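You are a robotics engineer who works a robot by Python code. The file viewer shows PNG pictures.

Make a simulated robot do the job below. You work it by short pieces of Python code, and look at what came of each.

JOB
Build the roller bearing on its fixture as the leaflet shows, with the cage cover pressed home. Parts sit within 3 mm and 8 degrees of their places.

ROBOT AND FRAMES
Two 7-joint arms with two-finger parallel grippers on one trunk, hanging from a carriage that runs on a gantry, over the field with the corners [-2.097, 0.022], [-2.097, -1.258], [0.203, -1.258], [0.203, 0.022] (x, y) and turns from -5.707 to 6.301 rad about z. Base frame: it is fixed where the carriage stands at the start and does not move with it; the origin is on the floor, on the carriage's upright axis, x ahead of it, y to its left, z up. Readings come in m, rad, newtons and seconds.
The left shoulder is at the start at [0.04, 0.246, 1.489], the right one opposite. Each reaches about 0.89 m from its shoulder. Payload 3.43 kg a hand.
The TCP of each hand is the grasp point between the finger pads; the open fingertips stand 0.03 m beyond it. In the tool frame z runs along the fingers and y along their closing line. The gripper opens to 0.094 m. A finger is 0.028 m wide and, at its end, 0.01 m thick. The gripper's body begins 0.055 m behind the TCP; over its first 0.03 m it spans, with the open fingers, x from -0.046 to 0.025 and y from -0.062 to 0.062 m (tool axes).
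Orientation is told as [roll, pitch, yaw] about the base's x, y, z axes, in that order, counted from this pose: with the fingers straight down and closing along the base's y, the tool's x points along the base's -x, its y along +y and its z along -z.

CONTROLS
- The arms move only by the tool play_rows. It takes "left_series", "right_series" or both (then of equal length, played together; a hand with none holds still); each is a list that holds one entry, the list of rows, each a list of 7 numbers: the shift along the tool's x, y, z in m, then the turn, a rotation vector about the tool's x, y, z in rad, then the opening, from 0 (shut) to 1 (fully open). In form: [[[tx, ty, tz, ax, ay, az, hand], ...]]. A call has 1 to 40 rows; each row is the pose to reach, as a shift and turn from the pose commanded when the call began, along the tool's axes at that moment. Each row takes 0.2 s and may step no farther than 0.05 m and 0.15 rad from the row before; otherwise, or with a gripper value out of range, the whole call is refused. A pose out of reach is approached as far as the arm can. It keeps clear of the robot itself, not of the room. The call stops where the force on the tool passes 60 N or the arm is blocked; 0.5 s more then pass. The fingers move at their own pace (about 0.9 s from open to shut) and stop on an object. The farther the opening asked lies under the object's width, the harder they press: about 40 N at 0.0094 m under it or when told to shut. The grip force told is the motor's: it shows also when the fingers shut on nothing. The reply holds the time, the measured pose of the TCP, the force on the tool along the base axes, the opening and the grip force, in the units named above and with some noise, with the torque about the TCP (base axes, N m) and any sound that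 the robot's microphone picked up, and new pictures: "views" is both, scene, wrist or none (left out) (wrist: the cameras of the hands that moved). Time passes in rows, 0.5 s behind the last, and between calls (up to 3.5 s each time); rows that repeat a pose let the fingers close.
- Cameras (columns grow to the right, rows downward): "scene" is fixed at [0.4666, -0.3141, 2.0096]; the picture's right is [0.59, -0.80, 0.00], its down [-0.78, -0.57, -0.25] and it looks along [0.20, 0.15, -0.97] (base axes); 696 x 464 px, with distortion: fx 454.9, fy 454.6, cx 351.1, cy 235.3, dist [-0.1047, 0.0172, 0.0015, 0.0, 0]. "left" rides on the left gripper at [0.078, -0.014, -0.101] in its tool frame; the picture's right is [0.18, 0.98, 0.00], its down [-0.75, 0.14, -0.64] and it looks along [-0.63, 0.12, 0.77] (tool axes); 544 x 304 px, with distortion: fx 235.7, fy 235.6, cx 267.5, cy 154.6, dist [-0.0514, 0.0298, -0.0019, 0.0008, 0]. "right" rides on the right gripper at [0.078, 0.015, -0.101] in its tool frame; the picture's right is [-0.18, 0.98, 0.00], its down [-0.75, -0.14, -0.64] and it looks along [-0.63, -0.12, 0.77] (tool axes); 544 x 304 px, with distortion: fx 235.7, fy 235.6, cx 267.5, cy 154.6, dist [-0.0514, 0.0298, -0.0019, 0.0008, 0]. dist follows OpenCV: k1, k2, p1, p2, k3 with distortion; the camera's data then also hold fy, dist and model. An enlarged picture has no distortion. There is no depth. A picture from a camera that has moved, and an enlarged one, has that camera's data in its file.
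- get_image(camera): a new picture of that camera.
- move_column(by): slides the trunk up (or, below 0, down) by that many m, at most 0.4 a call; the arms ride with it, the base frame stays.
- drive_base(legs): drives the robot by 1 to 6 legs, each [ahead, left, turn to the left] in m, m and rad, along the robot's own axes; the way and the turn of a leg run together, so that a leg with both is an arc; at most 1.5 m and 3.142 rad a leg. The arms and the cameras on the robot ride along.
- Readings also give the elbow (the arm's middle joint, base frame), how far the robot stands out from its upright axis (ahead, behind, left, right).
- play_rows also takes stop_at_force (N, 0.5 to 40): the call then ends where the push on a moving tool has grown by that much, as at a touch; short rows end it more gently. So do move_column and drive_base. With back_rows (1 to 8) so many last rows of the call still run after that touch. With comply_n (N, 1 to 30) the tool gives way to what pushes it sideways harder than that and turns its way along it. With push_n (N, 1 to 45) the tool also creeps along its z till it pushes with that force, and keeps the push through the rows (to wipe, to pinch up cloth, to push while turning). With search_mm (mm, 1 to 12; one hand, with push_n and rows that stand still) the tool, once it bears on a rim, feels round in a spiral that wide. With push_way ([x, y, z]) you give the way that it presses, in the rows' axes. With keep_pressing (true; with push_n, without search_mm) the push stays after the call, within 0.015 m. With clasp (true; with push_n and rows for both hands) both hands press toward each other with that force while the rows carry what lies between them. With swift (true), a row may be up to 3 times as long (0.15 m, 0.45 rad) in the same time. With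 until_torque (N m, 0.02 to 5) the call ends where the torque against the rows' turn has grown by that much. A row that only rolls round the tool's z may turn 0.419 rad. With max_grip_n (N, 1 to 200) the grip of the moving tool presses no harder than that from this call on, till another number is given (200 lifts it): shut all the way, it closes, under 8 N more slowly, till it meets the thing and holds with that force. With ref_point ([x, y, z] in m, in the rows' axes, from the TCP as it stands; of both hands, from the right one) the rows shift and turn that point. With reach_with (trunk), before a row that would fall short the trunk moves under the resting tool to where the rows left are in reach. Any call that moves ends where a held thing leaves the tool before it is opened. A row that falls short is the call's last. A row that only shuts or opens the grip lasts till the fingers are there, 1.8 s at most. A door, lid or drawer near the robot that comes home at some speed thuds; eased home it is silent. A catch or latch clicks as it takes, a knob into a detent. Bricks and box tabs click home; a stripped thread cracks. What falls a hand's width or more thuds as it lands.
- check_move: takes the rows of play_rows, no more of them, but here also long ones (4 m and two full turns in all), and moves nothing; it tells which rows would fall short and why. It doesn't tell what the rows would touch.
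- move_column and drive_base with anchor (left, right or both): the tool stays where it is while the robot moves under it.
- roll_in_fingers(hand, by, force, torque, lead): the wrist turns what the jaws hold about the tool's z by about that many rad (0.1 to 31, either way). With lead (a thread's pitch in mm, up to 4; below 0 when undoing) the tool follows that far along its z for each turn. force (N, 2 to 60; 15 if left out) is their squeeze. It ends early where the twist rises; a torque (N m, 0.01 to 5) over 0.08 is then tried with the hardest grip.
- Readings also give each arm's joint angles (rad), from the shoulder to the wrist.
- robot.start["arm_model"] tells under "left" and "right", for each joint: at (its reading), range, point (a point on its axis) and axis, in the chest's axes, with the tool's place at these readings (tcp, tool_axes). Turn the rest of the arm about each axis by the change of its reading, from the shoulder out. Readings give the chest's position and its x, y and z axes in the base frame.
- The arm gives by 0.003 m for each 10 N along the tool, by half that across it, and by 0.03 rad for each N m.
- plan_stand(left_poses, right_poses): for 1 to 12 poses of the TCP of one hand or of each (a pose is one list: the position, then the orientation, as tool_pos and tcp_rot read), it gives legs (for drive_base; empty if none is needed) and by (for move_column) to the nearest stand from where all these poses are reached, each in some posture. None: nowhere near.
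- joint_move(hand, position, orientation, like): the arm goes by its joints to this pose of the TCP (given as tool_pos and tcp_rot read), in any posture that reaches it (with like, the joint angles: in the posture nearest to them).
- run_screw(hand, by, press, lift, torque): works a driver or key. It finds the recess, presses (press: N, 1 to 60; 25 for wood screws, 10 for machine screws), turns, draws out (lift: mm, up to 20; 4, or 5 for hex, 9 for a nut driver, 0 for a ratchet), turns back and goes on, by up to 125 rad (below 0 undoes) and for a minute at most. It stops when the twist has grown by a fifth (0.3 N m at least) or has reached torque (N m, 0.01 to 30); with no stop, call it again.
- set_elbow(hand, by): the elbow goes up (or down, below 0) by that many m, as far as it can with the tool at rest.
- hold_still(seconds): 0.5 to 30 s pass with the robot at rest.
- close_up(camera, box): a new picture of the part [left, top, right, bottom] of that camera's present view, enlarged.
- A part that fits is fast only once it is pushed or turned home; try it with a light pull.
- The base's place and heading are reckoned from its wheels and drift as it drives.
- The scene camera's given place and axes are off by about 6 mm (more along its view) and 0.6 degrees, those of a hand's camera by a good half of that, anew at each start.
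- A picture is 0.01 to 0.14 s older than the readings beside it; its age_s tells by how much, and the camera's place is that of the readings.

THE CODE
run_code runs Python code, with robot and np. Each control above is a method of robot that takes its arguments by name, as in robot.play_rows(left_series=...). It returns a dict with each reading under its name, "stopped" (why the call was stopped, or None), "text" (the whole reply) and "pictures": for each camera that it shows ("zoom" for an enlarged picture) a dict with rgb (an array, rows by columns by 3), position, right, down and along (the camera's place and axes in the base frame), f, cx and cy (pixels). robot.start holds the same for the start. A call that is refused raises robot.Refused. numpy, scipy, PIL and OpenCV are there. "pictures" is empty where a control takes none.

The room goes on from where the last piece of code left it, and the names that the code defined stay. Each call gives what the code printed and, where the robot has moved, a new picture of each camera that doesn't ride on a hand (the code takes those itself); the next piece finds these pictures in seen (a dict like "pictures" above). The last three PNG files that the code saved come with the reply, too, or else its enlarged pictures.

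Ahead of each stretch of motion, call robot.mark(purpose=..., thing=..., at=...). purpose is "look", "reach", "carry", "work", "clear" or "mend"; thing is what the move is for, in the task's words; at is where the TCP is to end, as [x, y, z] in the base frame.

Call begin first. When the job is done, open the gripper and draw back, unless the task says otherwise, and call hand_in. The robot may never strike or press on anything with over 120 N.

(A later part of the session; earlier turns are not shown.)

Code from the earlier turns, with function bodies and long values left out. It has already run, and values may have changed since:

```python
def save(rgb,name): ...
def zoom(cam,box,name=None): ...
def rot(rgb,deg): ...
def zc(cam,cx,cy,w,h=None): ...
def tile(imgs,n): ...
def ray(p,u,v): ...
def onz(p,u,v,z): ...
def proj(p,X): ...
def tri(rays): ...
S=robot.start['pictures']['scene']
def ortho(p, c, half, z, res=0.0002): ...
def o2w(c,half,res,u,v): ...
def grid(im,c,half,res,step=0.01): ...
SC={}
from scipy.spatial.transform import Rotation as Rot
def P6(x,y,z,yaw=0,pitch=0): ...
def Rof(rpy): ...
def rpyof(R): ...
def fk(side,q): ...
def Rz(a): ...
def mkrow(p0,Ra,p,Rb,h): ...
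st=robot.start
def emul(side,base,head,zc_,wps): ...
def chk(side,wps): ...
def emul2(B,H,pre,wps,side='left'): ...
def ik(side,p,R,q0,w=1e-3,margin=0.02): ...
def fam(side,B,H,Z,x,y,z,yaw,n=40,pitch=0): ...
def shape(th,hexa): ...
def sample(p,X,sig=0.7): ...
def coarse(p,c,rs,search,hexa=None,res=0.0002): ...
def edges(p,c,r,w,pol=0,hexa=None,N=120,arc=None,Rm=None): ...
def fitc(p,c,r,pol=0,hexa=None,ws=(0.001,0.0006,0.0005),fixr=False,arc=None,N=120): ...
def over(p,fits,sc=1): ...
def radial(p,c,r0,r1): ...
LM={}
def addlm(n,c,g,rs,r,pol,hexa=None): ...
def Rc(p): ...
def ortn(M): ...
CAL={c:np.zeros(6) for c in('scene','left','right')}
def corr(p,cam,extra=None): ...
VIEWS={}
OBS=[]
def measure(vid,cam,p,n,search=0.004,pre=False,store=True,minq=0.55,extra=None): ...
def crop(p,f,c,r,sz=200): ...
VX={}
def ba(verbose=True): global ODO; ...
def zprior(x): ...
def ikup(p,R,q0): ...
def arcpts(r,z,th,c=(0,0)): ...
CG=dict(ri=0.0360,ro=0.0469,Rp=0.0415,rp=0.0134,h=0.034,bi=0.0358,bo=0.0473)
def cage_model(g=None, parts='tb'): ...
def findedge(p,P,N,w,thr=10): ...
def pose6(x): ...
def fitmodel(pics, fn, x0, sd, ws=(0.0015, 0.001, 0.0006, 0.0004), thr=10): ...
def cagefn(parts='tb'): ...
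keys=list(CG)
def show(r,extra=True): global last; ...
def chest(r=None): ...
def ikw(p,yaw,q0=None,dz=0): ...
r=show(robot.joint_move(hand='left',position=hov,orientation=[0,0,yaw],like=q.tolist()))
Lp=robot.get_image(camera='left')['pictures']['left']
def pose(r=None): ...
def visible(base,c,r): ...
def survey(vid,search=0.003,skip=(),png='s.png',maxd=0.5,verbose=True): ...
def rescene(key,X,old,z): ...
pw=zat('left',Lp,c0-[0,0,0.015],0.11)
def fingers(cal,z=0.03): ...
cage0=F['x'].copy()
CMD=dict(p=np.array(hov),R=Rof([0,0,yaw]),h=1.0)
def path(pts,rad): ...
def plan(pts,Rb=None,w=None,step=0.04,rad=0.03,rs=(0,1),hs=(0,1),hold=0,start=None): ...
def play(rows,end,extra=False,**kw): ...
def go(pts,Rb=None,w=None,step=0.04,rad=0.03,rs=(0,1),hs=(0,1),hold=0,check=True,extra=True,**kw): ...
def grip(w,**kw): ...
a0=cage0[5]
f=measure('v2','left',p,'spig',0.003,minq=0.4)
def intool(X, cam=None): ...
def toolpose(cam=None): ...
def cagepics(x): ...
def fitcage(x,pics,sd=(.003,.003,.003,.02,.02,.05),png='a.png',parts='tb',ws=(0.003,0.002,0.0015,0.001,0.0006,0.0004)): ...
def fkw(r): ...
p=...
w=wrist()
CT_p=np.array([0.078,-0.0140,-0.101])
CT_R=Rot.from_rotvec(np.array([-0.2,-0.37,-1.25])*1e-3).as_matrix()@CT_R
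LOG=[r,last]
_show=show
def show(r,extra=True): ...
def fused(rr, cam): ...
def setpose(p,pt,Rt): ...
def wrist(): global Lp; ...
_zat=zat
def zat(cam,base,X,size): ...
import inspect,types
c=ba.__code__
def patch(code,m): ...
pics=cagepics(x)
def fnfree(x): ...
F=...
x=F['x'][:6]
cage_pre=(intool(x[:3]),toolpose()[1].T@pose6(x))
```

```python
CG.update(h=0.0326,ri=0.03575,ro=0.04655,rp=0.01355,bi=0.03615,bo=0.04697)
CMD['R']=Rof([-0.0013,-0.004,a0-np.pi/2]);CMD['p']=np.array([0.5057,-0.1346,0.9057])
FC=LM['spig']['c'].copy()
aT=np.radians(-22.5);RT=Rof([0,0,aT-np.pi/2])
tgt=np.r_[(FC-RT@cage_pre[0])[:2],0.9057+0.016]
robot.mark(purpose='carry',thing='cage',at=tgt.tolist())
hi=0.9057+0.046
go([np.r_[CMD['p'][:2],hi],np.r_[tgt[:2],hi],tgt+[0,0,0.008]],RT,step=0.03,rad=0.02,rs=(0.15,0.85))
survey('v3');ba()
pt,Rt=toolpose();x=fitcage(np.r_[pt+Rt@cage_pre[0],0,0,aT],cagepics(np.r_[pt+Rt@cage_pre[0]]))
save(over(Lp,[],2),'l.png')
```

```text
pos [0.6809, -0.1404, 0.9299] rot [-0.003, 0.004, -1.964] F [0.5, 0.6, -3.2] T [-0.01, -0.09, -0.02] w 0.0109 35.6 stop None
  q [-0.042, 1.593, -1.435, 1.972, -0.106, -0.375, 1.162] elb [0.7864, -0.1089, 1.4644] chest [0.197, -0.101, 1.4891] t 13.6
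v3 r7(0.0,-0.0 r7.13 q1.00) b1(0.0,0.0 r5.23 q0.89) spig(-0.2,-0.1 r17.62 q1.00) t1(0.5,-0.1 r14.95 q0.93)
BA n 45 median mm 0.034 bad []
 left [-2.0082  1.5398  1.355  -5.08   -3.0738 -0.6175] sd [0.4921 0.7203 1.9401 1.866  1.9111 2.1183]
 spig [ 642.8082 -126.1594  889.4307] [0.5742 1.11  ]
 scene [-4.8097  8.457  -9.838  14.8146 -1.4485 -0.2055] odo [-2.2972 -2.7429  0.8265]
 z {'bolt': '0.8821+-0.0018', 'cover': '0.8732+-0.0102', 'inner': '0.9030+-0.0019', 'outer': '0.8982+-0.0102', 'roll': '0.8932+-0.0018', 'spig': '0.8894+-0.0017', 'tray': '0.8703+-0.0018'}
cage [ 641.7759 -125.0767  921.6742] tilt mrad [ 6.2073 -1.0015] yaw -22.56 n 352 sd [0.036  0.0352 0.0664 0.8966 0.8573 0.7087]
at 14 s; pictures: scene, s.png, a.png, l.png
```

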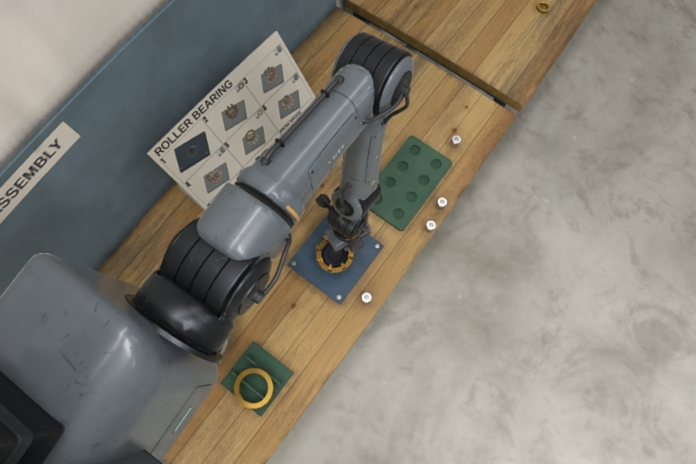

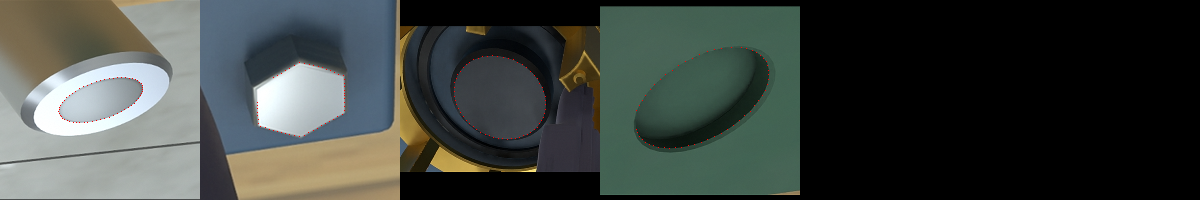

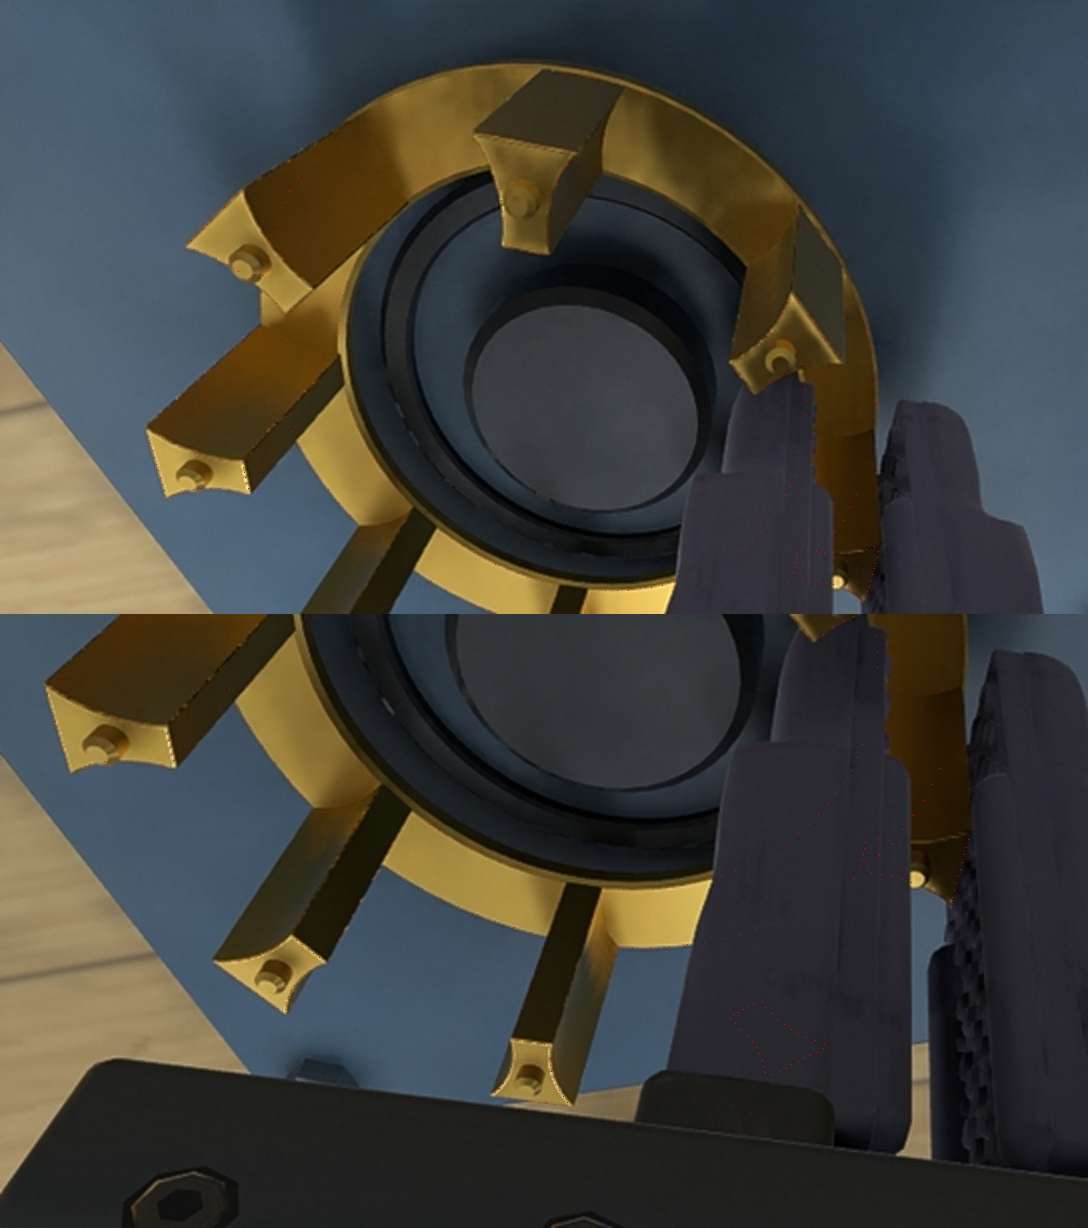

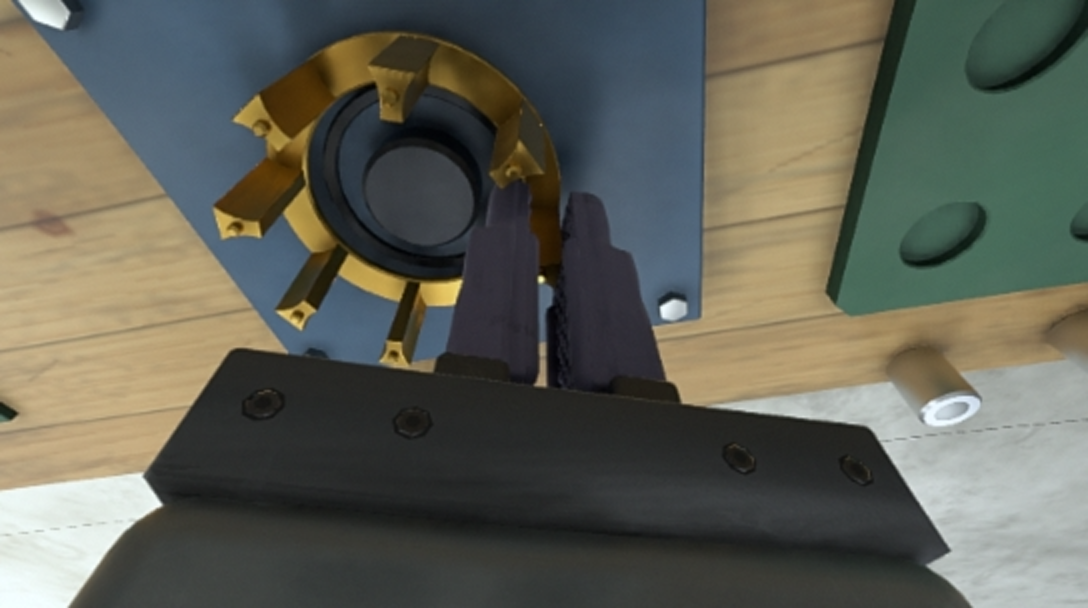

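```python
def wp(X,size,vid): return corr(zat('left',Lp,X,size),'left',VX.get(vid))
def sp(X,size): return corr(zat('scene',S,X,size),'scene')
def cagepics(x,vid=None):
    return [wp(x[:3]+d-[0,0,0.012],0.075,vid) for d in (0.025*toolpose()[1][:,0],-0.025*toolpose()[1][:,0])]
print(VX['v3']*1e3)
pics=cagepics(x,'v3');x=fitcage(x,pics,png=None)
qs=sp(x[:3]-[0,0,0.015],0.12)
x2=fitcage(x,pics+[qs],png=None)
save(over(qs,[proj(qs,cagefn()(x2)[0])],2),'a.png')
for xx in (x,x2): print('bottom-spig',(xx[:3]+pose6(xx)@[0,0,-0.0356]-LM['spig']['c'])*1e3)
# guide ring height
def circfn(rs,N=120):
    th=np.linspace(0,2*np.pi,N,endpoint=False)
    def fn(x):
        Rm=pose6(np.r_[x[:5],0]);P=[];Nn=[]
        for i,(r_,z_) in enumerate(rs):
            a,b=arcpts(r_+(x[5+i] if len(x)>5 else 0),z_,th);P.append(a);Nn.append(b)
        P=np.concatenate(P);Nn=np.concatenate(Nn);return P@Rm.T+x[:3],Nn@Rm.T,np.cross([0,0,1],Nn)@Rm.T
    return fn
F=fitmodel(pics+[corr(SC['fix'],'scene')],circfn([(0.0307,0),(0.0339,0)]),np.r_[LM['spig']['c']-[0,0,0.009],0,0,0,0],[1e-4,1e-4,.003,1e-6,1e-6,.0005,.0005])
print('guide',F['x']*1e3,F['n']);save(over(pics[0],F['uv'][:1],2),'b.png')
```

```text
[-0.0486 -0.0561  0.0726 -0.2695  0.0583 -0.001 ]
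cage [ 641.732  -125.0913  921.583 ] tilt mrad [ 6.4132 -1.1465] yaw -22.56 n 347 sd [0.0355 0.0346 0.065  0.8678 0.8662 0.6745]
cage [ 641.6595 -125.1865  921.4059] tilt mrad [7.5114 0.0233] yaw -22.54 n 516 sd [0.0213 0.0212 0.0394 0.7979 0.7659 0.5121]
bottom-spig [-1.0353  1.2964 -3.4469]
bottom-spig [-1.1495  1.2403 -3.6237]
guide [ 642.8273 -126.1191  879.3908    0.        0.       -0.2315    0.9913] 288
at 14 s; pictures: a.png, b.png
```

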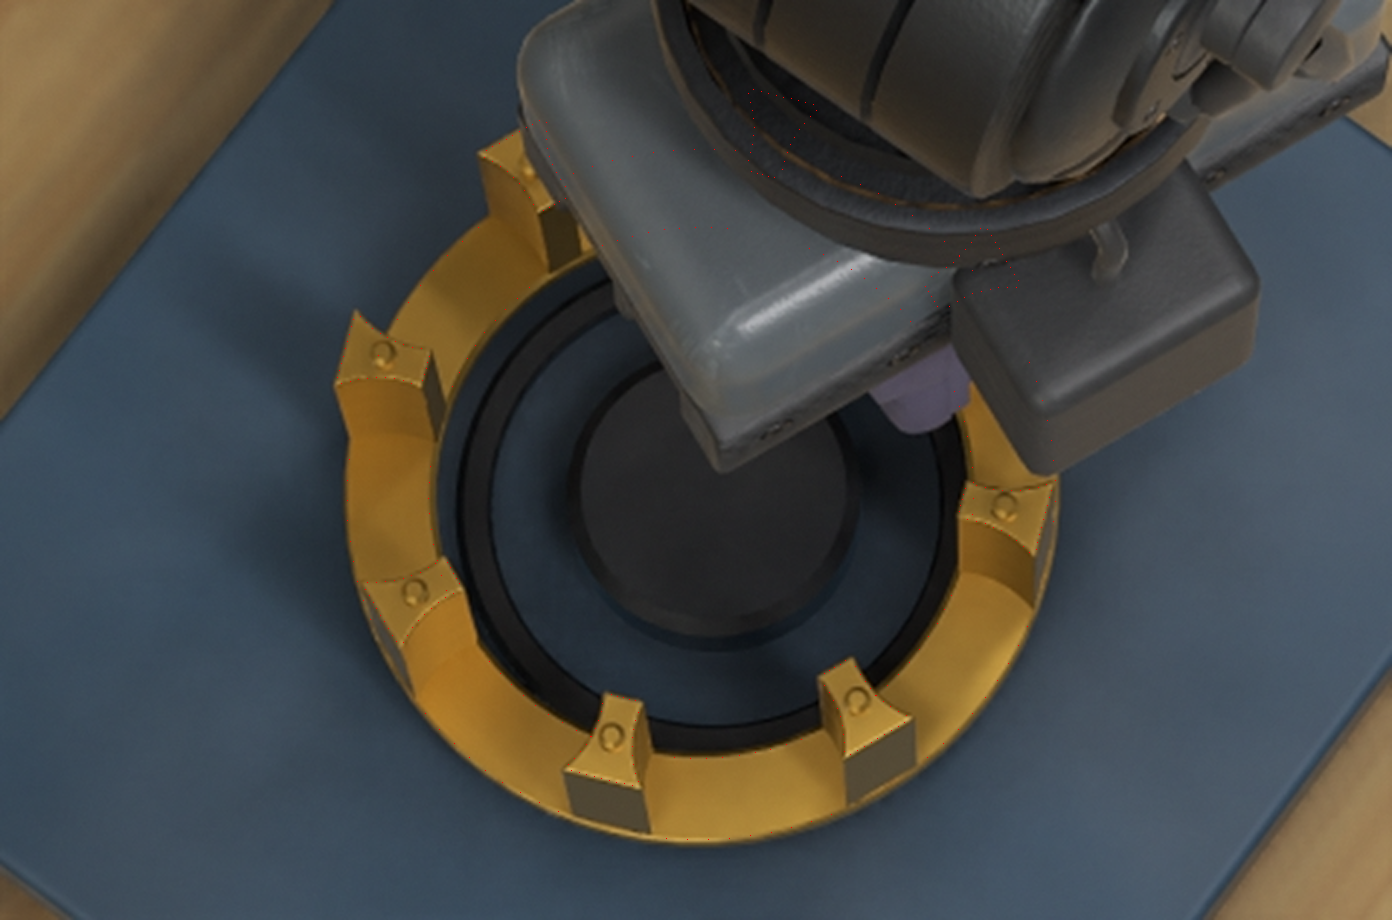

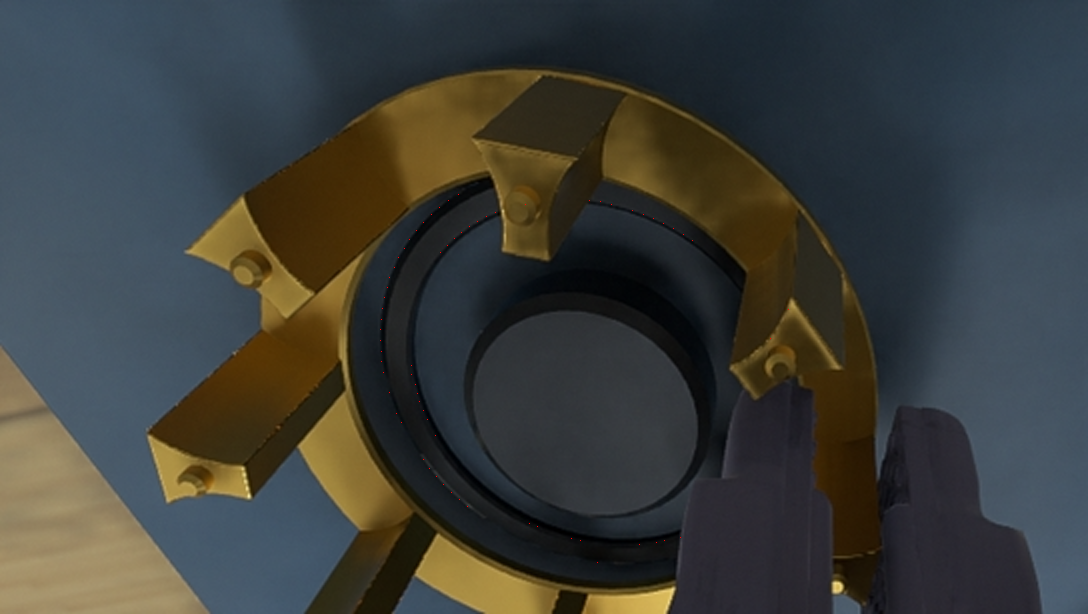

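```python
def about(ref,shift,rv):
    dR=Rot.from_rotvec(rv).as_matrix();arm=toolpose()[0]-np.array(ref)
    return CMD['p']+np.array(shift)+dR@arm-arm,dR@CMD['R']
bot=x2[:3]+pose6(x2)@[0,0,-0.0356]
p1,R1=about(bot,[0.0011,-0.00125,0],[-0.005,0,0])
robot.mark(purpose='carry',thing='cage',at=(p1-[0,0,0.0085]).tolist())
go([p1-[0,0,0.003],p1-[0,0,0.0105]],R1,step=0.002,rad=0.001,rs=(0,0.35),stop_at_force=5)
print(CMD['p'],p1)
survey('v4',png=None);ba(False)
pics=cagepics(x2-[0,0,0.008,0,0,0],'v4');qs=sp(x[:3]-[0,0,0.023],0.12)
x3=fitcage(np.r_[LM['spig']['c'][:2],x2[2]-0.0085,0,0,x2[5]],pics+[qs],png=None)
save(tile([over(q,[proj(q,cagefn()(x3)[0])],2) for q in pics],1),'a.png')
print('bottom-spig',(x3[:3]+pose6(x3)@[0,0,-0.0356]-LM['spig']['c'])*1e3)
```

```text
pos [0.6839, -0.1419, 0.9223] rot [-0.001, 0.004, -1.964] F [0.5, 0.4, -2.3] T [0.0, -0.1, 0.0] w 0.0109 35.6 stop stopped in row 8 (left hand): the force on the tool changed by as much as was asked; the commanded pose now lies on the row's line, as far along as the tool got
  q [-0.04, 1.573, -1.429, 1.946, -0.113, -0.372, 1.162] elb [0.7842, -0.1081, 1.459] chest [0.197, -0.101, 1.4891] t 15.6
  >> stopped in row 8 (left hand): the force on the tool changed by as much as was asked; the commanded pose now lies on the row's line, as far along as the tool got
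[ 0.6839 -0.1419  0.9223] [ 0.6831 -0.1413  0.9298]
v4 r7(1.6,-0.8 r7.17 q1.00) b1(1.2,-0.1 r5.24 q0.88) spig(1.0,0.1 r17.60 q0.98) t1(1.7,-0.3 r14.99 q0.94)
BA n 49 median mm 0.034 bad []
 left [-2.003   1.3897  1.8911 -5.7512 -2.8586 -1.3024] sd [0.487  0.7108 1.9042 1.7253 1.7616 1.9156]
 spig [ 643.1453 -126.4784  888.818 ] [0.519  1.0458]
cage [ 643.6943 -127.5059  913.2891] tilt mrad [ 4.7043 -0.1579] yaw -22.50 n 502 sd [0.0233 0.0233 0.0408 0.7814 0.7846 0.5458]
bottom-spig [  0.5546  -0.86   -11.1285]
at 16 s; pictures: scene, a.png
```

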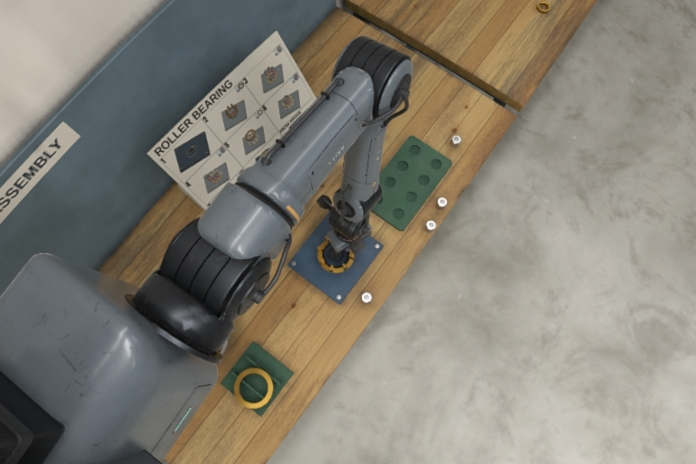

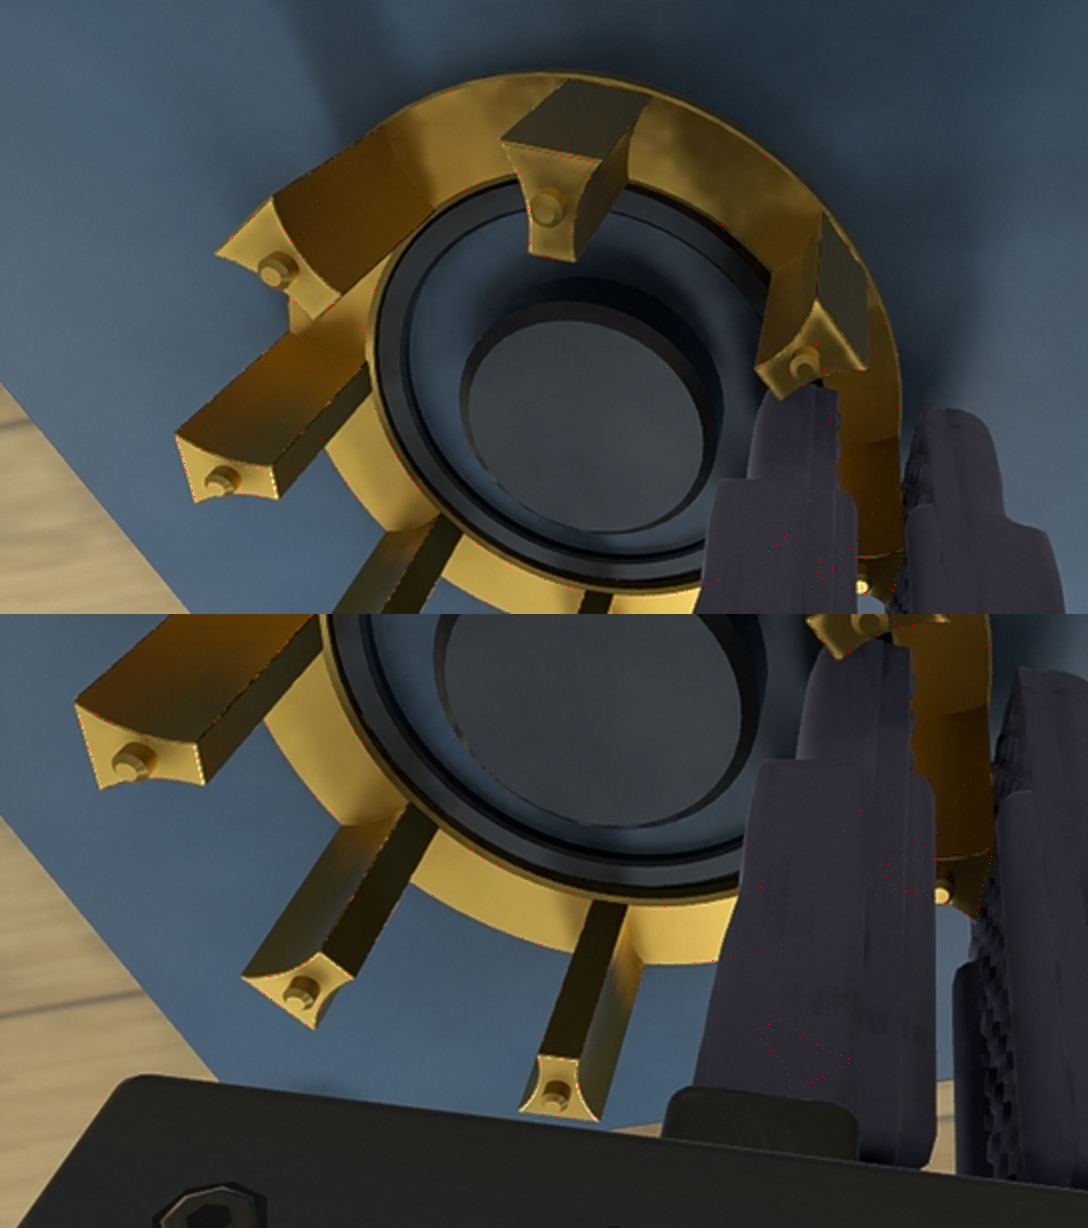

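```python
CMD['p']=np.r_[p1[:2],0.9220]
def play(rows,end,extra=False,**kw):
    p0,Ra=CMD['p'].copy(),CMD['R'].copy()
    r=robot.play_rows(left_series=[rows],**kw)
    if r['stopped']: r['text']='\n'.join(l for l in r['text'].split('\n') if l!=r['stopped'])
    show(r,extra)
    if r['stopped'] or 'short' in r['text'] or 'push_n' in kw:
        p=0.55*pose(r)[0]+0.45*fkw(r)[0]
        if 'push_n' in kw: CMD.update(p=np.r_[end['p'][:2],p[2]],R=end['R'],h=end['h'])
        else:
            W=np.r_[[p0],p0+np.array(rows)[:,:3]@Ra.T];W=np.concatenate([np.linspace(a,b,40) for a,b in zip(W[:-1],W[1:])])
            CMD.update(p=W[np.linalg.norm(W-p,axis=1).argmin()],R=end['R'],h=end['h'])
    else: CMD.update(end)
    return r
go([CMD['p']+[-0.0005,0.0008,0],CMD['p']+[-0.0005,0.0008,-0.0008]],step=0.001,rad=0.0002,extra=False)
survey('v5',png=None);ba(False)
pics=cagepics(x3,'v5');qs=sp(x3[:3]-[0,0,0.015],0.12)
x4=fitcage(x3,pics+[qs],png=None)
print('bottom-spig',(x4[:3]+pose6(x4)@[0,0,-0.0356]-LM['spig']['c'])*1e3)
```

```text
pos [0.6817, -0.1408, 0.9211] rot [-0.002, 0.0, -1.961] F [-0.3, 0.0, -0.7] T [-0.07, 0.03, 0.07] w 0.0109 35.0 stop None
v5 r7(0.5,-0.1 r7.18 q1.00) b1(0.2,0.2 r5.25 q0.88) spig(0.1,0.1 r17.59 q1.00) t1(0.3,0.2 r14.96 q0.93)
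BA n 53 median mm 0.034 bad []
 left [-1.9998  1.3782  1.9801 -5.7539 -2.7974 -1.5   ] sd [0.4849 0.707  1.8877 1.6606 1.6958 1.8261]
 spig [ 643.1713 -126.4826  888.7627] [0.4976 1.0189]
cage [ 642.5886 -126.476   913.0838] tilt mrad [0.9097 0.6803] yaw -22.40 n 510 sd [0.0215 0.0223 0.0414 0.7953 0.7963 0.5294]
bottom-spig [ -0.6068   0.0389 -11.2789]
at 16 s; pictures: scene, 242_zoom.png, 243_zoom.png, 244_zoom.png
```

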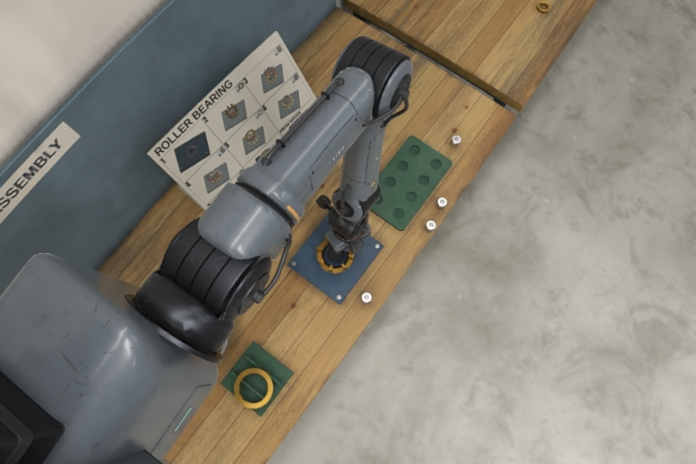

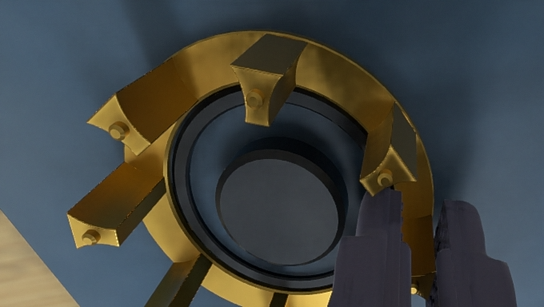

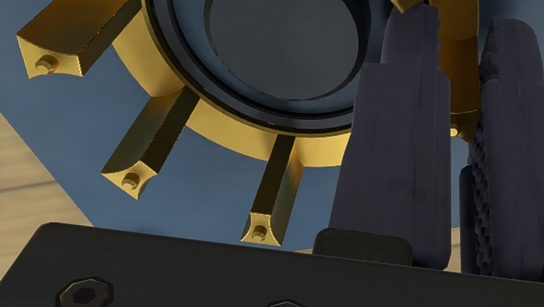

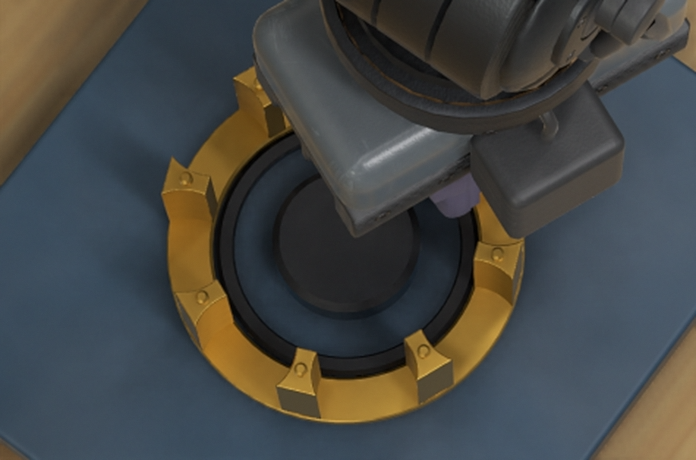

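```python
CAGE=x4.copy()
ORDER=[('r0',135,-135),('r2',90,-180),('r4',45,-225),('r3',0,-270),('r5',180,-270),('r1',225,-225),('r7',270,-180),('r6',315,-135)]
def Ry_(deg): return Rof([0,0,np.radians(deg)])
robot.mark(purpose='clear',thing='cage',at=[*map(float,CMD['p'][:2]),0.96])
grip(0.020)
n,al,yw=ORDER[0];g=LM[n]['c']+[0,0,0.012]
robot.mark(purpose='reach',thing='roller',at=g.tolist())
go([np.r_[CMD['p'][:2],0.975],np.r_[g[:2],0.96],g],Ry_(yw),w=0.044,rad=0.025,rs=(0.15,0.8),hs=(0.15,0.6))
survey('v6');ba(False)
print('roller in tool',intool(LM[n]['c'])*1e3,VX['v6']*1e3)
save(over(Lp,[],2),'l.png')
save(over(wp(LM[n]['c']-[0,0,0.008],0.05,'v6'),[],2),'a.png')
```

```text
pos [0.6818, -0.1402, 0.9201] rot [-0.002, 0.0, -1.961] F [0.3, -0.5, -0.2] T [-0.03, 0.0, 0.0] w 0.0196 0.1 stop None
pos [0.6565, 0.0419, 0.9056] rot [-0.003, 0.002, -2.353] F [0.6, 0.1, 0.0] T [0.0, 0.02, 0.03] w 0.0437 0.1 stop None
  q [-0.328, 1.408, -1.728, 1.81, 0.517, -0.365, 0.559] elb [0.7683, -0.0752, 1.4112] chest [0.1971, -0.1011, 1.4891] t 19.7
v6 r0(0.2,-0.5 r7.14 q0.95) b0(0.3,-0.4 r5.22 q0.97)
BA n 55 median mm 0.033 bad []
 left [-2.0355  1.3384  2.375  -6.1017 -2.9034 -1.1088] sd [0.4472 0.6975 1.5996 1.4217 1.5282 1.6076]
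 spig [ 643.1245 -126.771   888.5274] [0.4706 0.8069]
roller in tool [ 0.9889  0.9537 13.2426] [-0.16   -0.0642 -0.0596 -0.0028 -0.0719  0.1076]
at 20 s; pictures: scene, s.png, l.png, a.png
```

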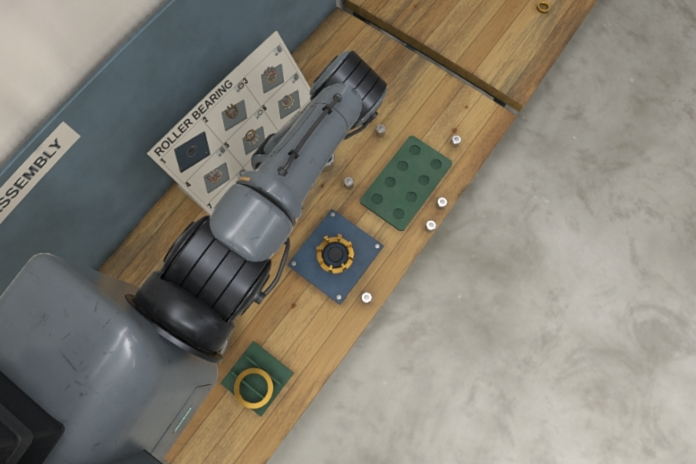

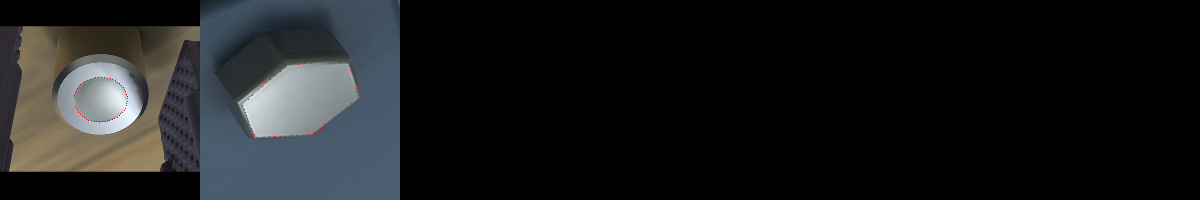

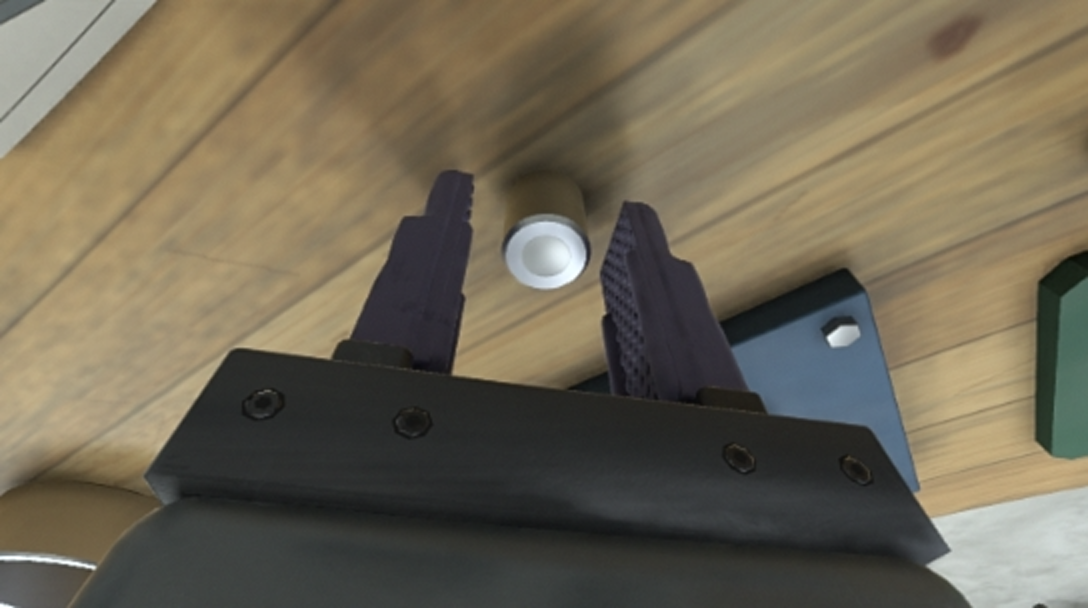

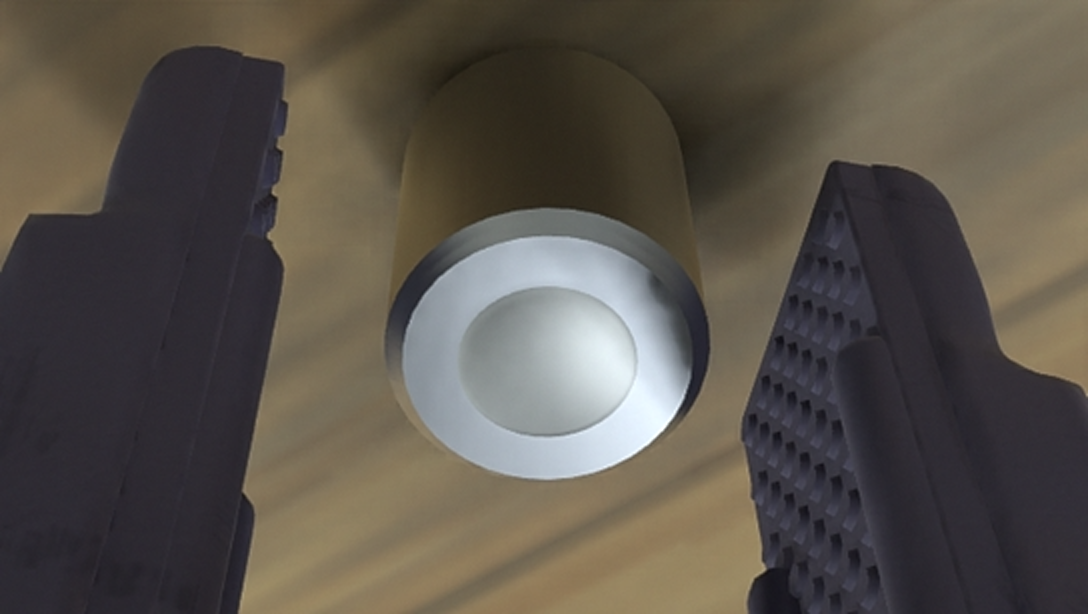

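```python
RD,RF=0.00713,0.0115
def fitroller(c,vid,zsd=0.0005,free=False,search=0.003):
    q=wp(c,0.035,vid)
    c,_=coarse(q,c,[RD,RF],search)
    F=fitmodel([q],circfn([(RD,0),(RF,0)]),np.r_[c,0,0,0,0],[.002,.002,zsd,0.01,0.01]+([1e-3]*2 if free else [1e-6]*2),ws=(0.0008,0.0005,0.0003))
    return F,q
def scenecage(png=None):
    global CAGE
    qs=sp(CAGE[:3]-[0,0,0.012],0.12);x0=np.r_[LM['spig']['c']+COFF,0,0,CAGE[5]]
    F=fitmodel([qs],cagefn('t'),x0,[.001,.001,1e-6,1e-6,1e-6,.03],ws=(0.0012,0.0008,0.0005,0.0004))
    print('scene: cage off',(F['x'][:3]-LM['spig']['c'])*1e3,'yaw %.2f'%np.degrees(F['x'][5]),F['n'],'/',F['tot'])
    if F['n']>90: CAGE=F['x'];COFF[:]=CAGE[:3]-LM['spig']['c']
    if png: save(qs['rgb'],png)
def tool_v(vid):
    q=corr(Lp,'left',VX.get(vid));Rq=Rc(q)@Rot.from_rotvec(CAL['left'][3:]).as_matrix().T
    pos=q['position']-Rq@CAL['left'][:3];Rt=Rq@CT_R.T;return pos-Rt@CT_p,Rt
def pocket(al,x=None):
    x=CAGE if x is None else x;a=np.radians(al+22.5)+x[5]
    return x[:3]+CG['Rp']*np.array([np.cos(a),np.sin(a),0])
COFF=CAGE[:3]-LM['spig']['c'];COFF[2]=0.0243
scenecage()
F,q=fitroller(LM[n]['c'],'v6',1e-6,True);print(F['x']*1e3,F['n'])
RD+=F['x'][5];RF+=F['x'][6]
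pt,Rt=tool_v('v6');INH=Rt.T@(F['x'][:3]-pt);INH[1]=0;print(INH*1e3)
def hovercheck(al,vid):
    global CAGE
    survey(vid,png=None,verbose=False);ba(False)
    pt,Rt=tool_v(vid)
    F,q=fitroller(pt+Rt@INH,vid);top=F['x'][:3]
    print('roller in tool',Rt.T@(top-pt)*1e3,'tilt',F['x'][3:5]*1e3,F['n'])
    x0=np.r_[LM['spig']['c']+COFF,0,0,CAGE[5]];pics=cagepics(x0,vid)
    G=fitmodel(pics,cagefn('t'),x0,[.001,.001,.0001,1e-6,1e-6,.03],ws=(0.0012,0.0008,0.0005,0.0004))
    print('wrist: cage off',(G['x'][:3]-LM['spig']['c'])*1e3,'yaw %.2f'%np.degrees(G['x'][5]),G['n'])
    CAGE=G['x'];COFF[:2]=(CAGE[:3]-LM['spig']['c'])[:2]
    d=pocket(al)-[0,0,0.0006]-top;print('to go',d*1e3)
    save(tile([over(pics[0],[proj(pics[0],cagefn('t')(CAGE)[0])]),over(q,F['uv']),over(pics[1],[proj(pics[1],cagefn('t')(CAGE)[0])]),Lp['rgb']],2),'a.png')
    return d
def carry(al,yw):
    t=pocket(al,np.r_[LM['spig']['c']+COFF,0,0,CAGE[5]])-[0,0,0.0006]-Ry_(yw)@INH
    robot.mark(purpose='carry',thing='roller',at=t.tolist())
    go([np.r_[CMD['p'][:2],max(0.965,CMD['p'][2]+0.001)],np.r_[t[:2],0.982],t+[0,0,0.038]],Ry_(yw),rad=[0.03,0.015],rs=(0.15,0.8))
grip(0,max_grip_n=25);LM[n]['live']=False
carry(al,yw)
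d=hovercheck(al,'v7')
```

```text
scene: cage off [-0.813   0.1237 24.3   ] yaw -22.33 201 / 256
[657.6936  42.3146 892.5588  -0.2208  -0.702    0.006   -0.004 ] 237
[ 0.9032  0.     13.2473]
pos [0.6566, 0.0416, 0.9056] rot [-0.002, 0.002, -2.353] F [-0.3, -0.3, 0.1] T [-0.01, -0.01, -0.02] w 0.0253 22.2 stop None
pos [0.6118, -0.0972, 0.965] rot [-0.003, 0.002, -2.353] F [0.5, 0.1, -1.9] T [-0.02, -0.04, -0.01] w 0.0252 21.8 stop None
  q [-0.159, 1.614, -1.494, 2.196, 0.096, -0.579, 0.681] elb [0.7848, -0.1071, 1.4706] chest [0.1971, -0.101, 1.4891] t 22.8
BA n 59 median mm 0.042 bad []
 left [-2.0637  1.3541  2.1573 -6.142  -2.7806 -1.0147] sd [0.4301 0.6874 1.4344 1.2742 1.481  1.5723]
 spig [ 643.1291 -126.6563  888.7182] [0.4493 0.6929]
roller in tool [ 0.9529 -0.1268 13.3951] tilt [-0.9286  2.4704] 212
wrist: cage off [-0.6865  0.3402 24.3885] yaw -22.27 196
to go [  0.8967  -0.9923 -38.5565]
at 23 s; pictures: scene, a.png
```

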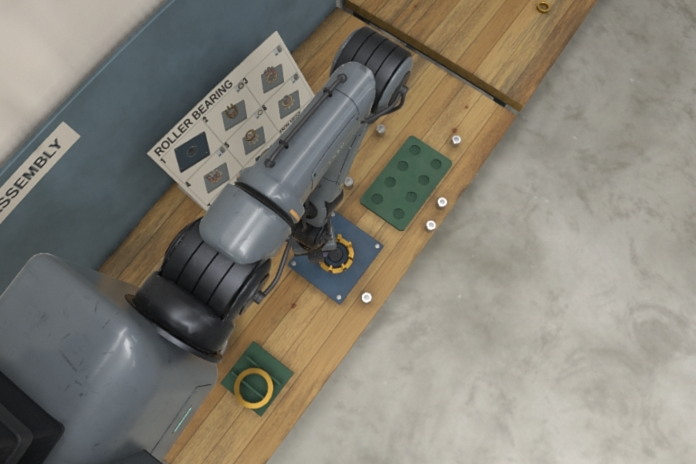

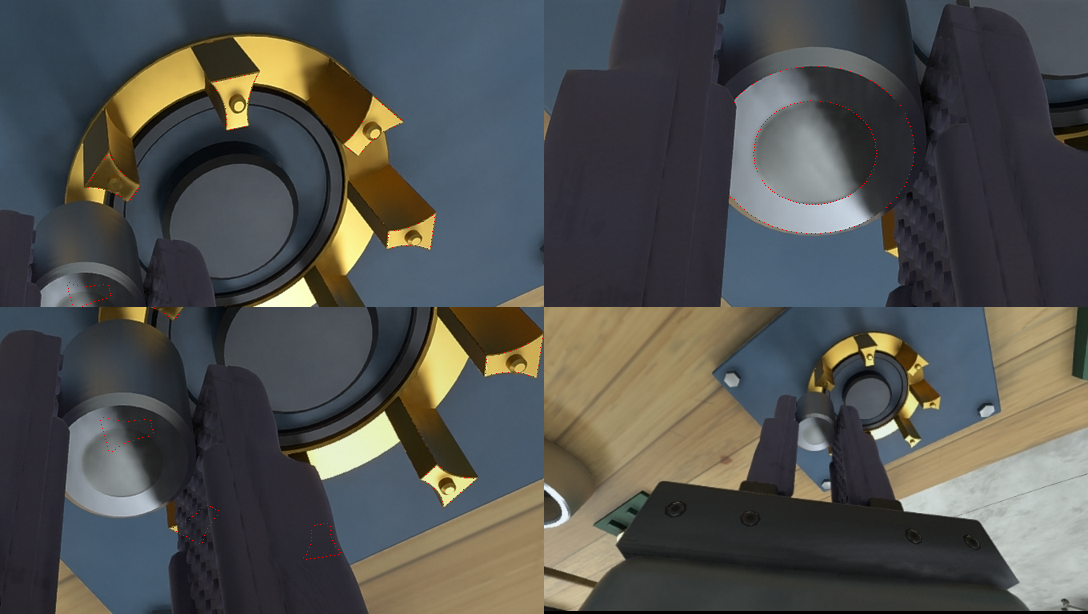

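```python
def insert(d,gain=0.9):
    p=CMD['p']+np.r_[gain*d[:2],0]
    return go([p-[0,0,0.003],p+[0,0,d[2]-0.0003]],step=0.005,rad=0.001,stop_at_force=6,extra=False)
print(CMD['p'])
insert(d)
d2=hovercheck(al,'v8')
```

```text
[ 0.6123 -0.0981  0.9635]
pos [0.613, -0.0985, 0.9256] rot [-0.003, 0.002, -2.353] F [1.0, 0.9, 3.4] T [0.04, 0.01, 0.0] w 0.0252 21.3 stop None
BA n 61 median mm 0.039 bad []
 left [-2.0365  1.3485  2.2305 -6.1276 -2.7603 -0.96  ] sd [0.4227 0.6861 1.3716 1.2713 1.4795 1.5581]
 spig [ 643.1772 -126.6821  888.6216] [0.4388 0.6428]
roller in tool [ 0.9199 -0.0953 13.4543] tilt [-1.9383  2.7112] 207
wrist: cage off [-0.893   0.2323 24.4393] yaw -22.04 237
to go [-0.5339  0.428  -0.1143]
at 25 s; pictures: scene, a.png
```

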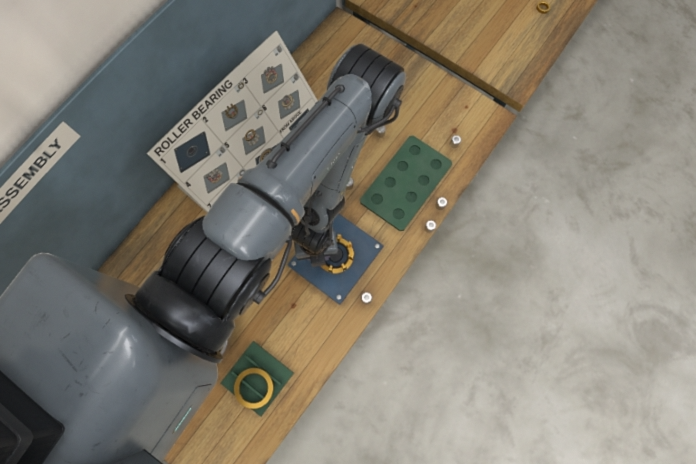

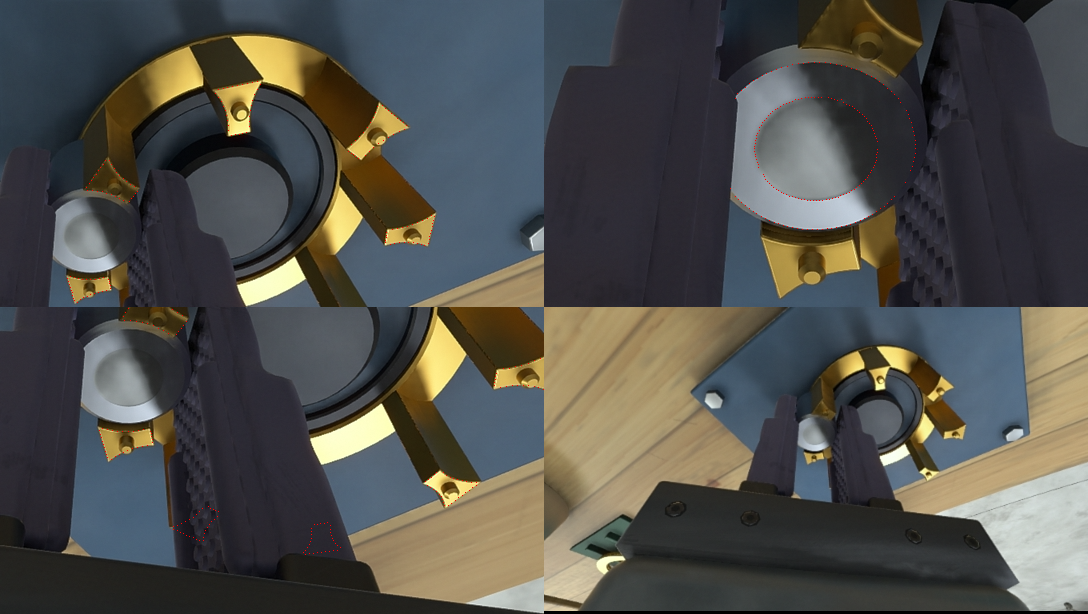

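```python
VI=[8]
def nv():
    VI[0]+=1;return 'v%d'%VI[0]
def release():
    robot.mark(purpose='clear',thing='roller',at=[*map(float,CMD['p'][:2]),0.96])
    grip(0.034)
def graspat(k):
    n,al,yw=ORDER[k];done=[o[1] for o in ORDER[:k]]
    t=np.array([-np.sin(np.radians(al)),np.cos(np.radians(al)),0])
    bias=0.0008*t*(((al-45)%360 in done)-((al+45)%360 in done))   # hand shifted away from a filled neighbour
    return LM[n]['c']+[0,0,0.012]+bias,bias
def reach(k):
    n,al,yw=ORDER[k];g,_=graspat(k)
    robot.mark(purpose='reach',thing='roller',at=g.tolist())
    go([np.r_[CMD['p'][:2],0.978],np.r_[g[:2],0.965],g],Ry_(yw),w=0.044,rad=0.025,rs=(0.15,0.8),hs=(0.2,0.6))
def look(k):
    global INH
    n,al,yw=ORDER[k];v=nv();survey(v,png=None);ba(False)
    F,q=fitroller(LM[n]['c'],v,1e-4);pt,Rt=tool_v(v);INH=Rt.T@(F['x'][:3]-pt)
    want=-Rt.T@graspat(k)[1];print('roller in tool',INH*1e3,'want x',want[0]*1e3,F['n'])
    err=INH[:2]-want[:2];INH[1]=-0.0001
    scenecage('c.png');return err,F['n']
def take(k):
    n,al,yw=ORDER[k]
    r=grip(0,max_grip_n=25);assert 0.024<r['left_grip_width']<0.027
    LM[n]['live']=False
release();k=1;reach(k);err,nn=look(k)
assert abs(err[0])<0.0016 and abs(err[1])<0.0025 and nn>120
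take(k);carry(*ORDER[k][1:]);d=hovercheck(ORDER[k][1],nv())
```

```text
pos [0.6131, -0.0985, 0.9256] rot [-0.003, 0.002, -2.353] F [-0.2, -0.5, -0.2] T [0.03, 0.0, 0.0] w 0.034 0.0 stop None
pos [0.8236, -0.0368, 0.9059] rot [-0.006, -0.003, -3.14] F [-0.2, 0.2, -0.1] T [0.01, -0.01, -0.01] w 0.0442 0.1 stop None
  q [-0.265, 1.543, -1.513, 1.506, 0.202, 0.035, -0.049] elb [0.782, -0.0982, 1.4481] chest [0.1971, -0.1011, 1.4891] t 29.3
v9 r2(0.8,-0.6 r7.34 q0.81) inner(0.8,0.3 r26.20 q0.97) t0(1.2,-0.4 r15.06 q0.87) t1(1.0,-0.8 r14.96 q0.88)
BA n 65 median mm 0.038 bad []
 left [-1.9577  1.1812  3.2103 -6.5833 -2.4147 -0.6364] sd [0.3994 0.6768 1.1804 1.1871 1.4018 1.4915]
 spig [ 643.2253 -127.262   887.8284] [0.376  0.4685]
roller in tool [-0.3066 -0.0338 13.2771] want x -0.7999971603595217 220
scene: cage off [-0.9653  0.0174 24.3   ] yaw -22.07 214 / 256
pos [0.8237, -0.0363, 0.9059] rot [-0.004, -0.001, -3.14] F [0.2, -0.2, -1.4] T [-0.03, -0.01, -0.01] w 0.0249 23.0 stop None
pos [0.6417, -0.0866, 0.9623] rot [-0.004, -0.003, -3.14] F [-0.6, 0.8, -1.5] T [0.01, -0.02, 0.0] w 0.0249 22.6 stop None
  q [-0.246, 1.651, -1.443, 2.142, 0.129, -0.489, -0.106] elb [0.7841, -0.1113, 1.4837] chest [0.197, -0.101, 1.4891] t 32.8
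BA n 68 median mm 0.039 bad []
 left [-1.9391  1.1588  3.6273 -6.539  -2.0755 -0.9016] sd [0.3564 0.6726 1.0439 1.146  1.3326 1.4089]
 spig [ 643.261  -127.4685  887.5033] [0.3249 0.3622]
roller in tool [-0.4098  0.1001 13.1522] tilt [-0.1614 17.2998] 209
wrist: cage off [-0.771   0.1748 24.4108] yaw -22.06 200
to go [  1.76     0.5798 -38.2701]
at 33 s; pictures: scene, c.png, a.png
```

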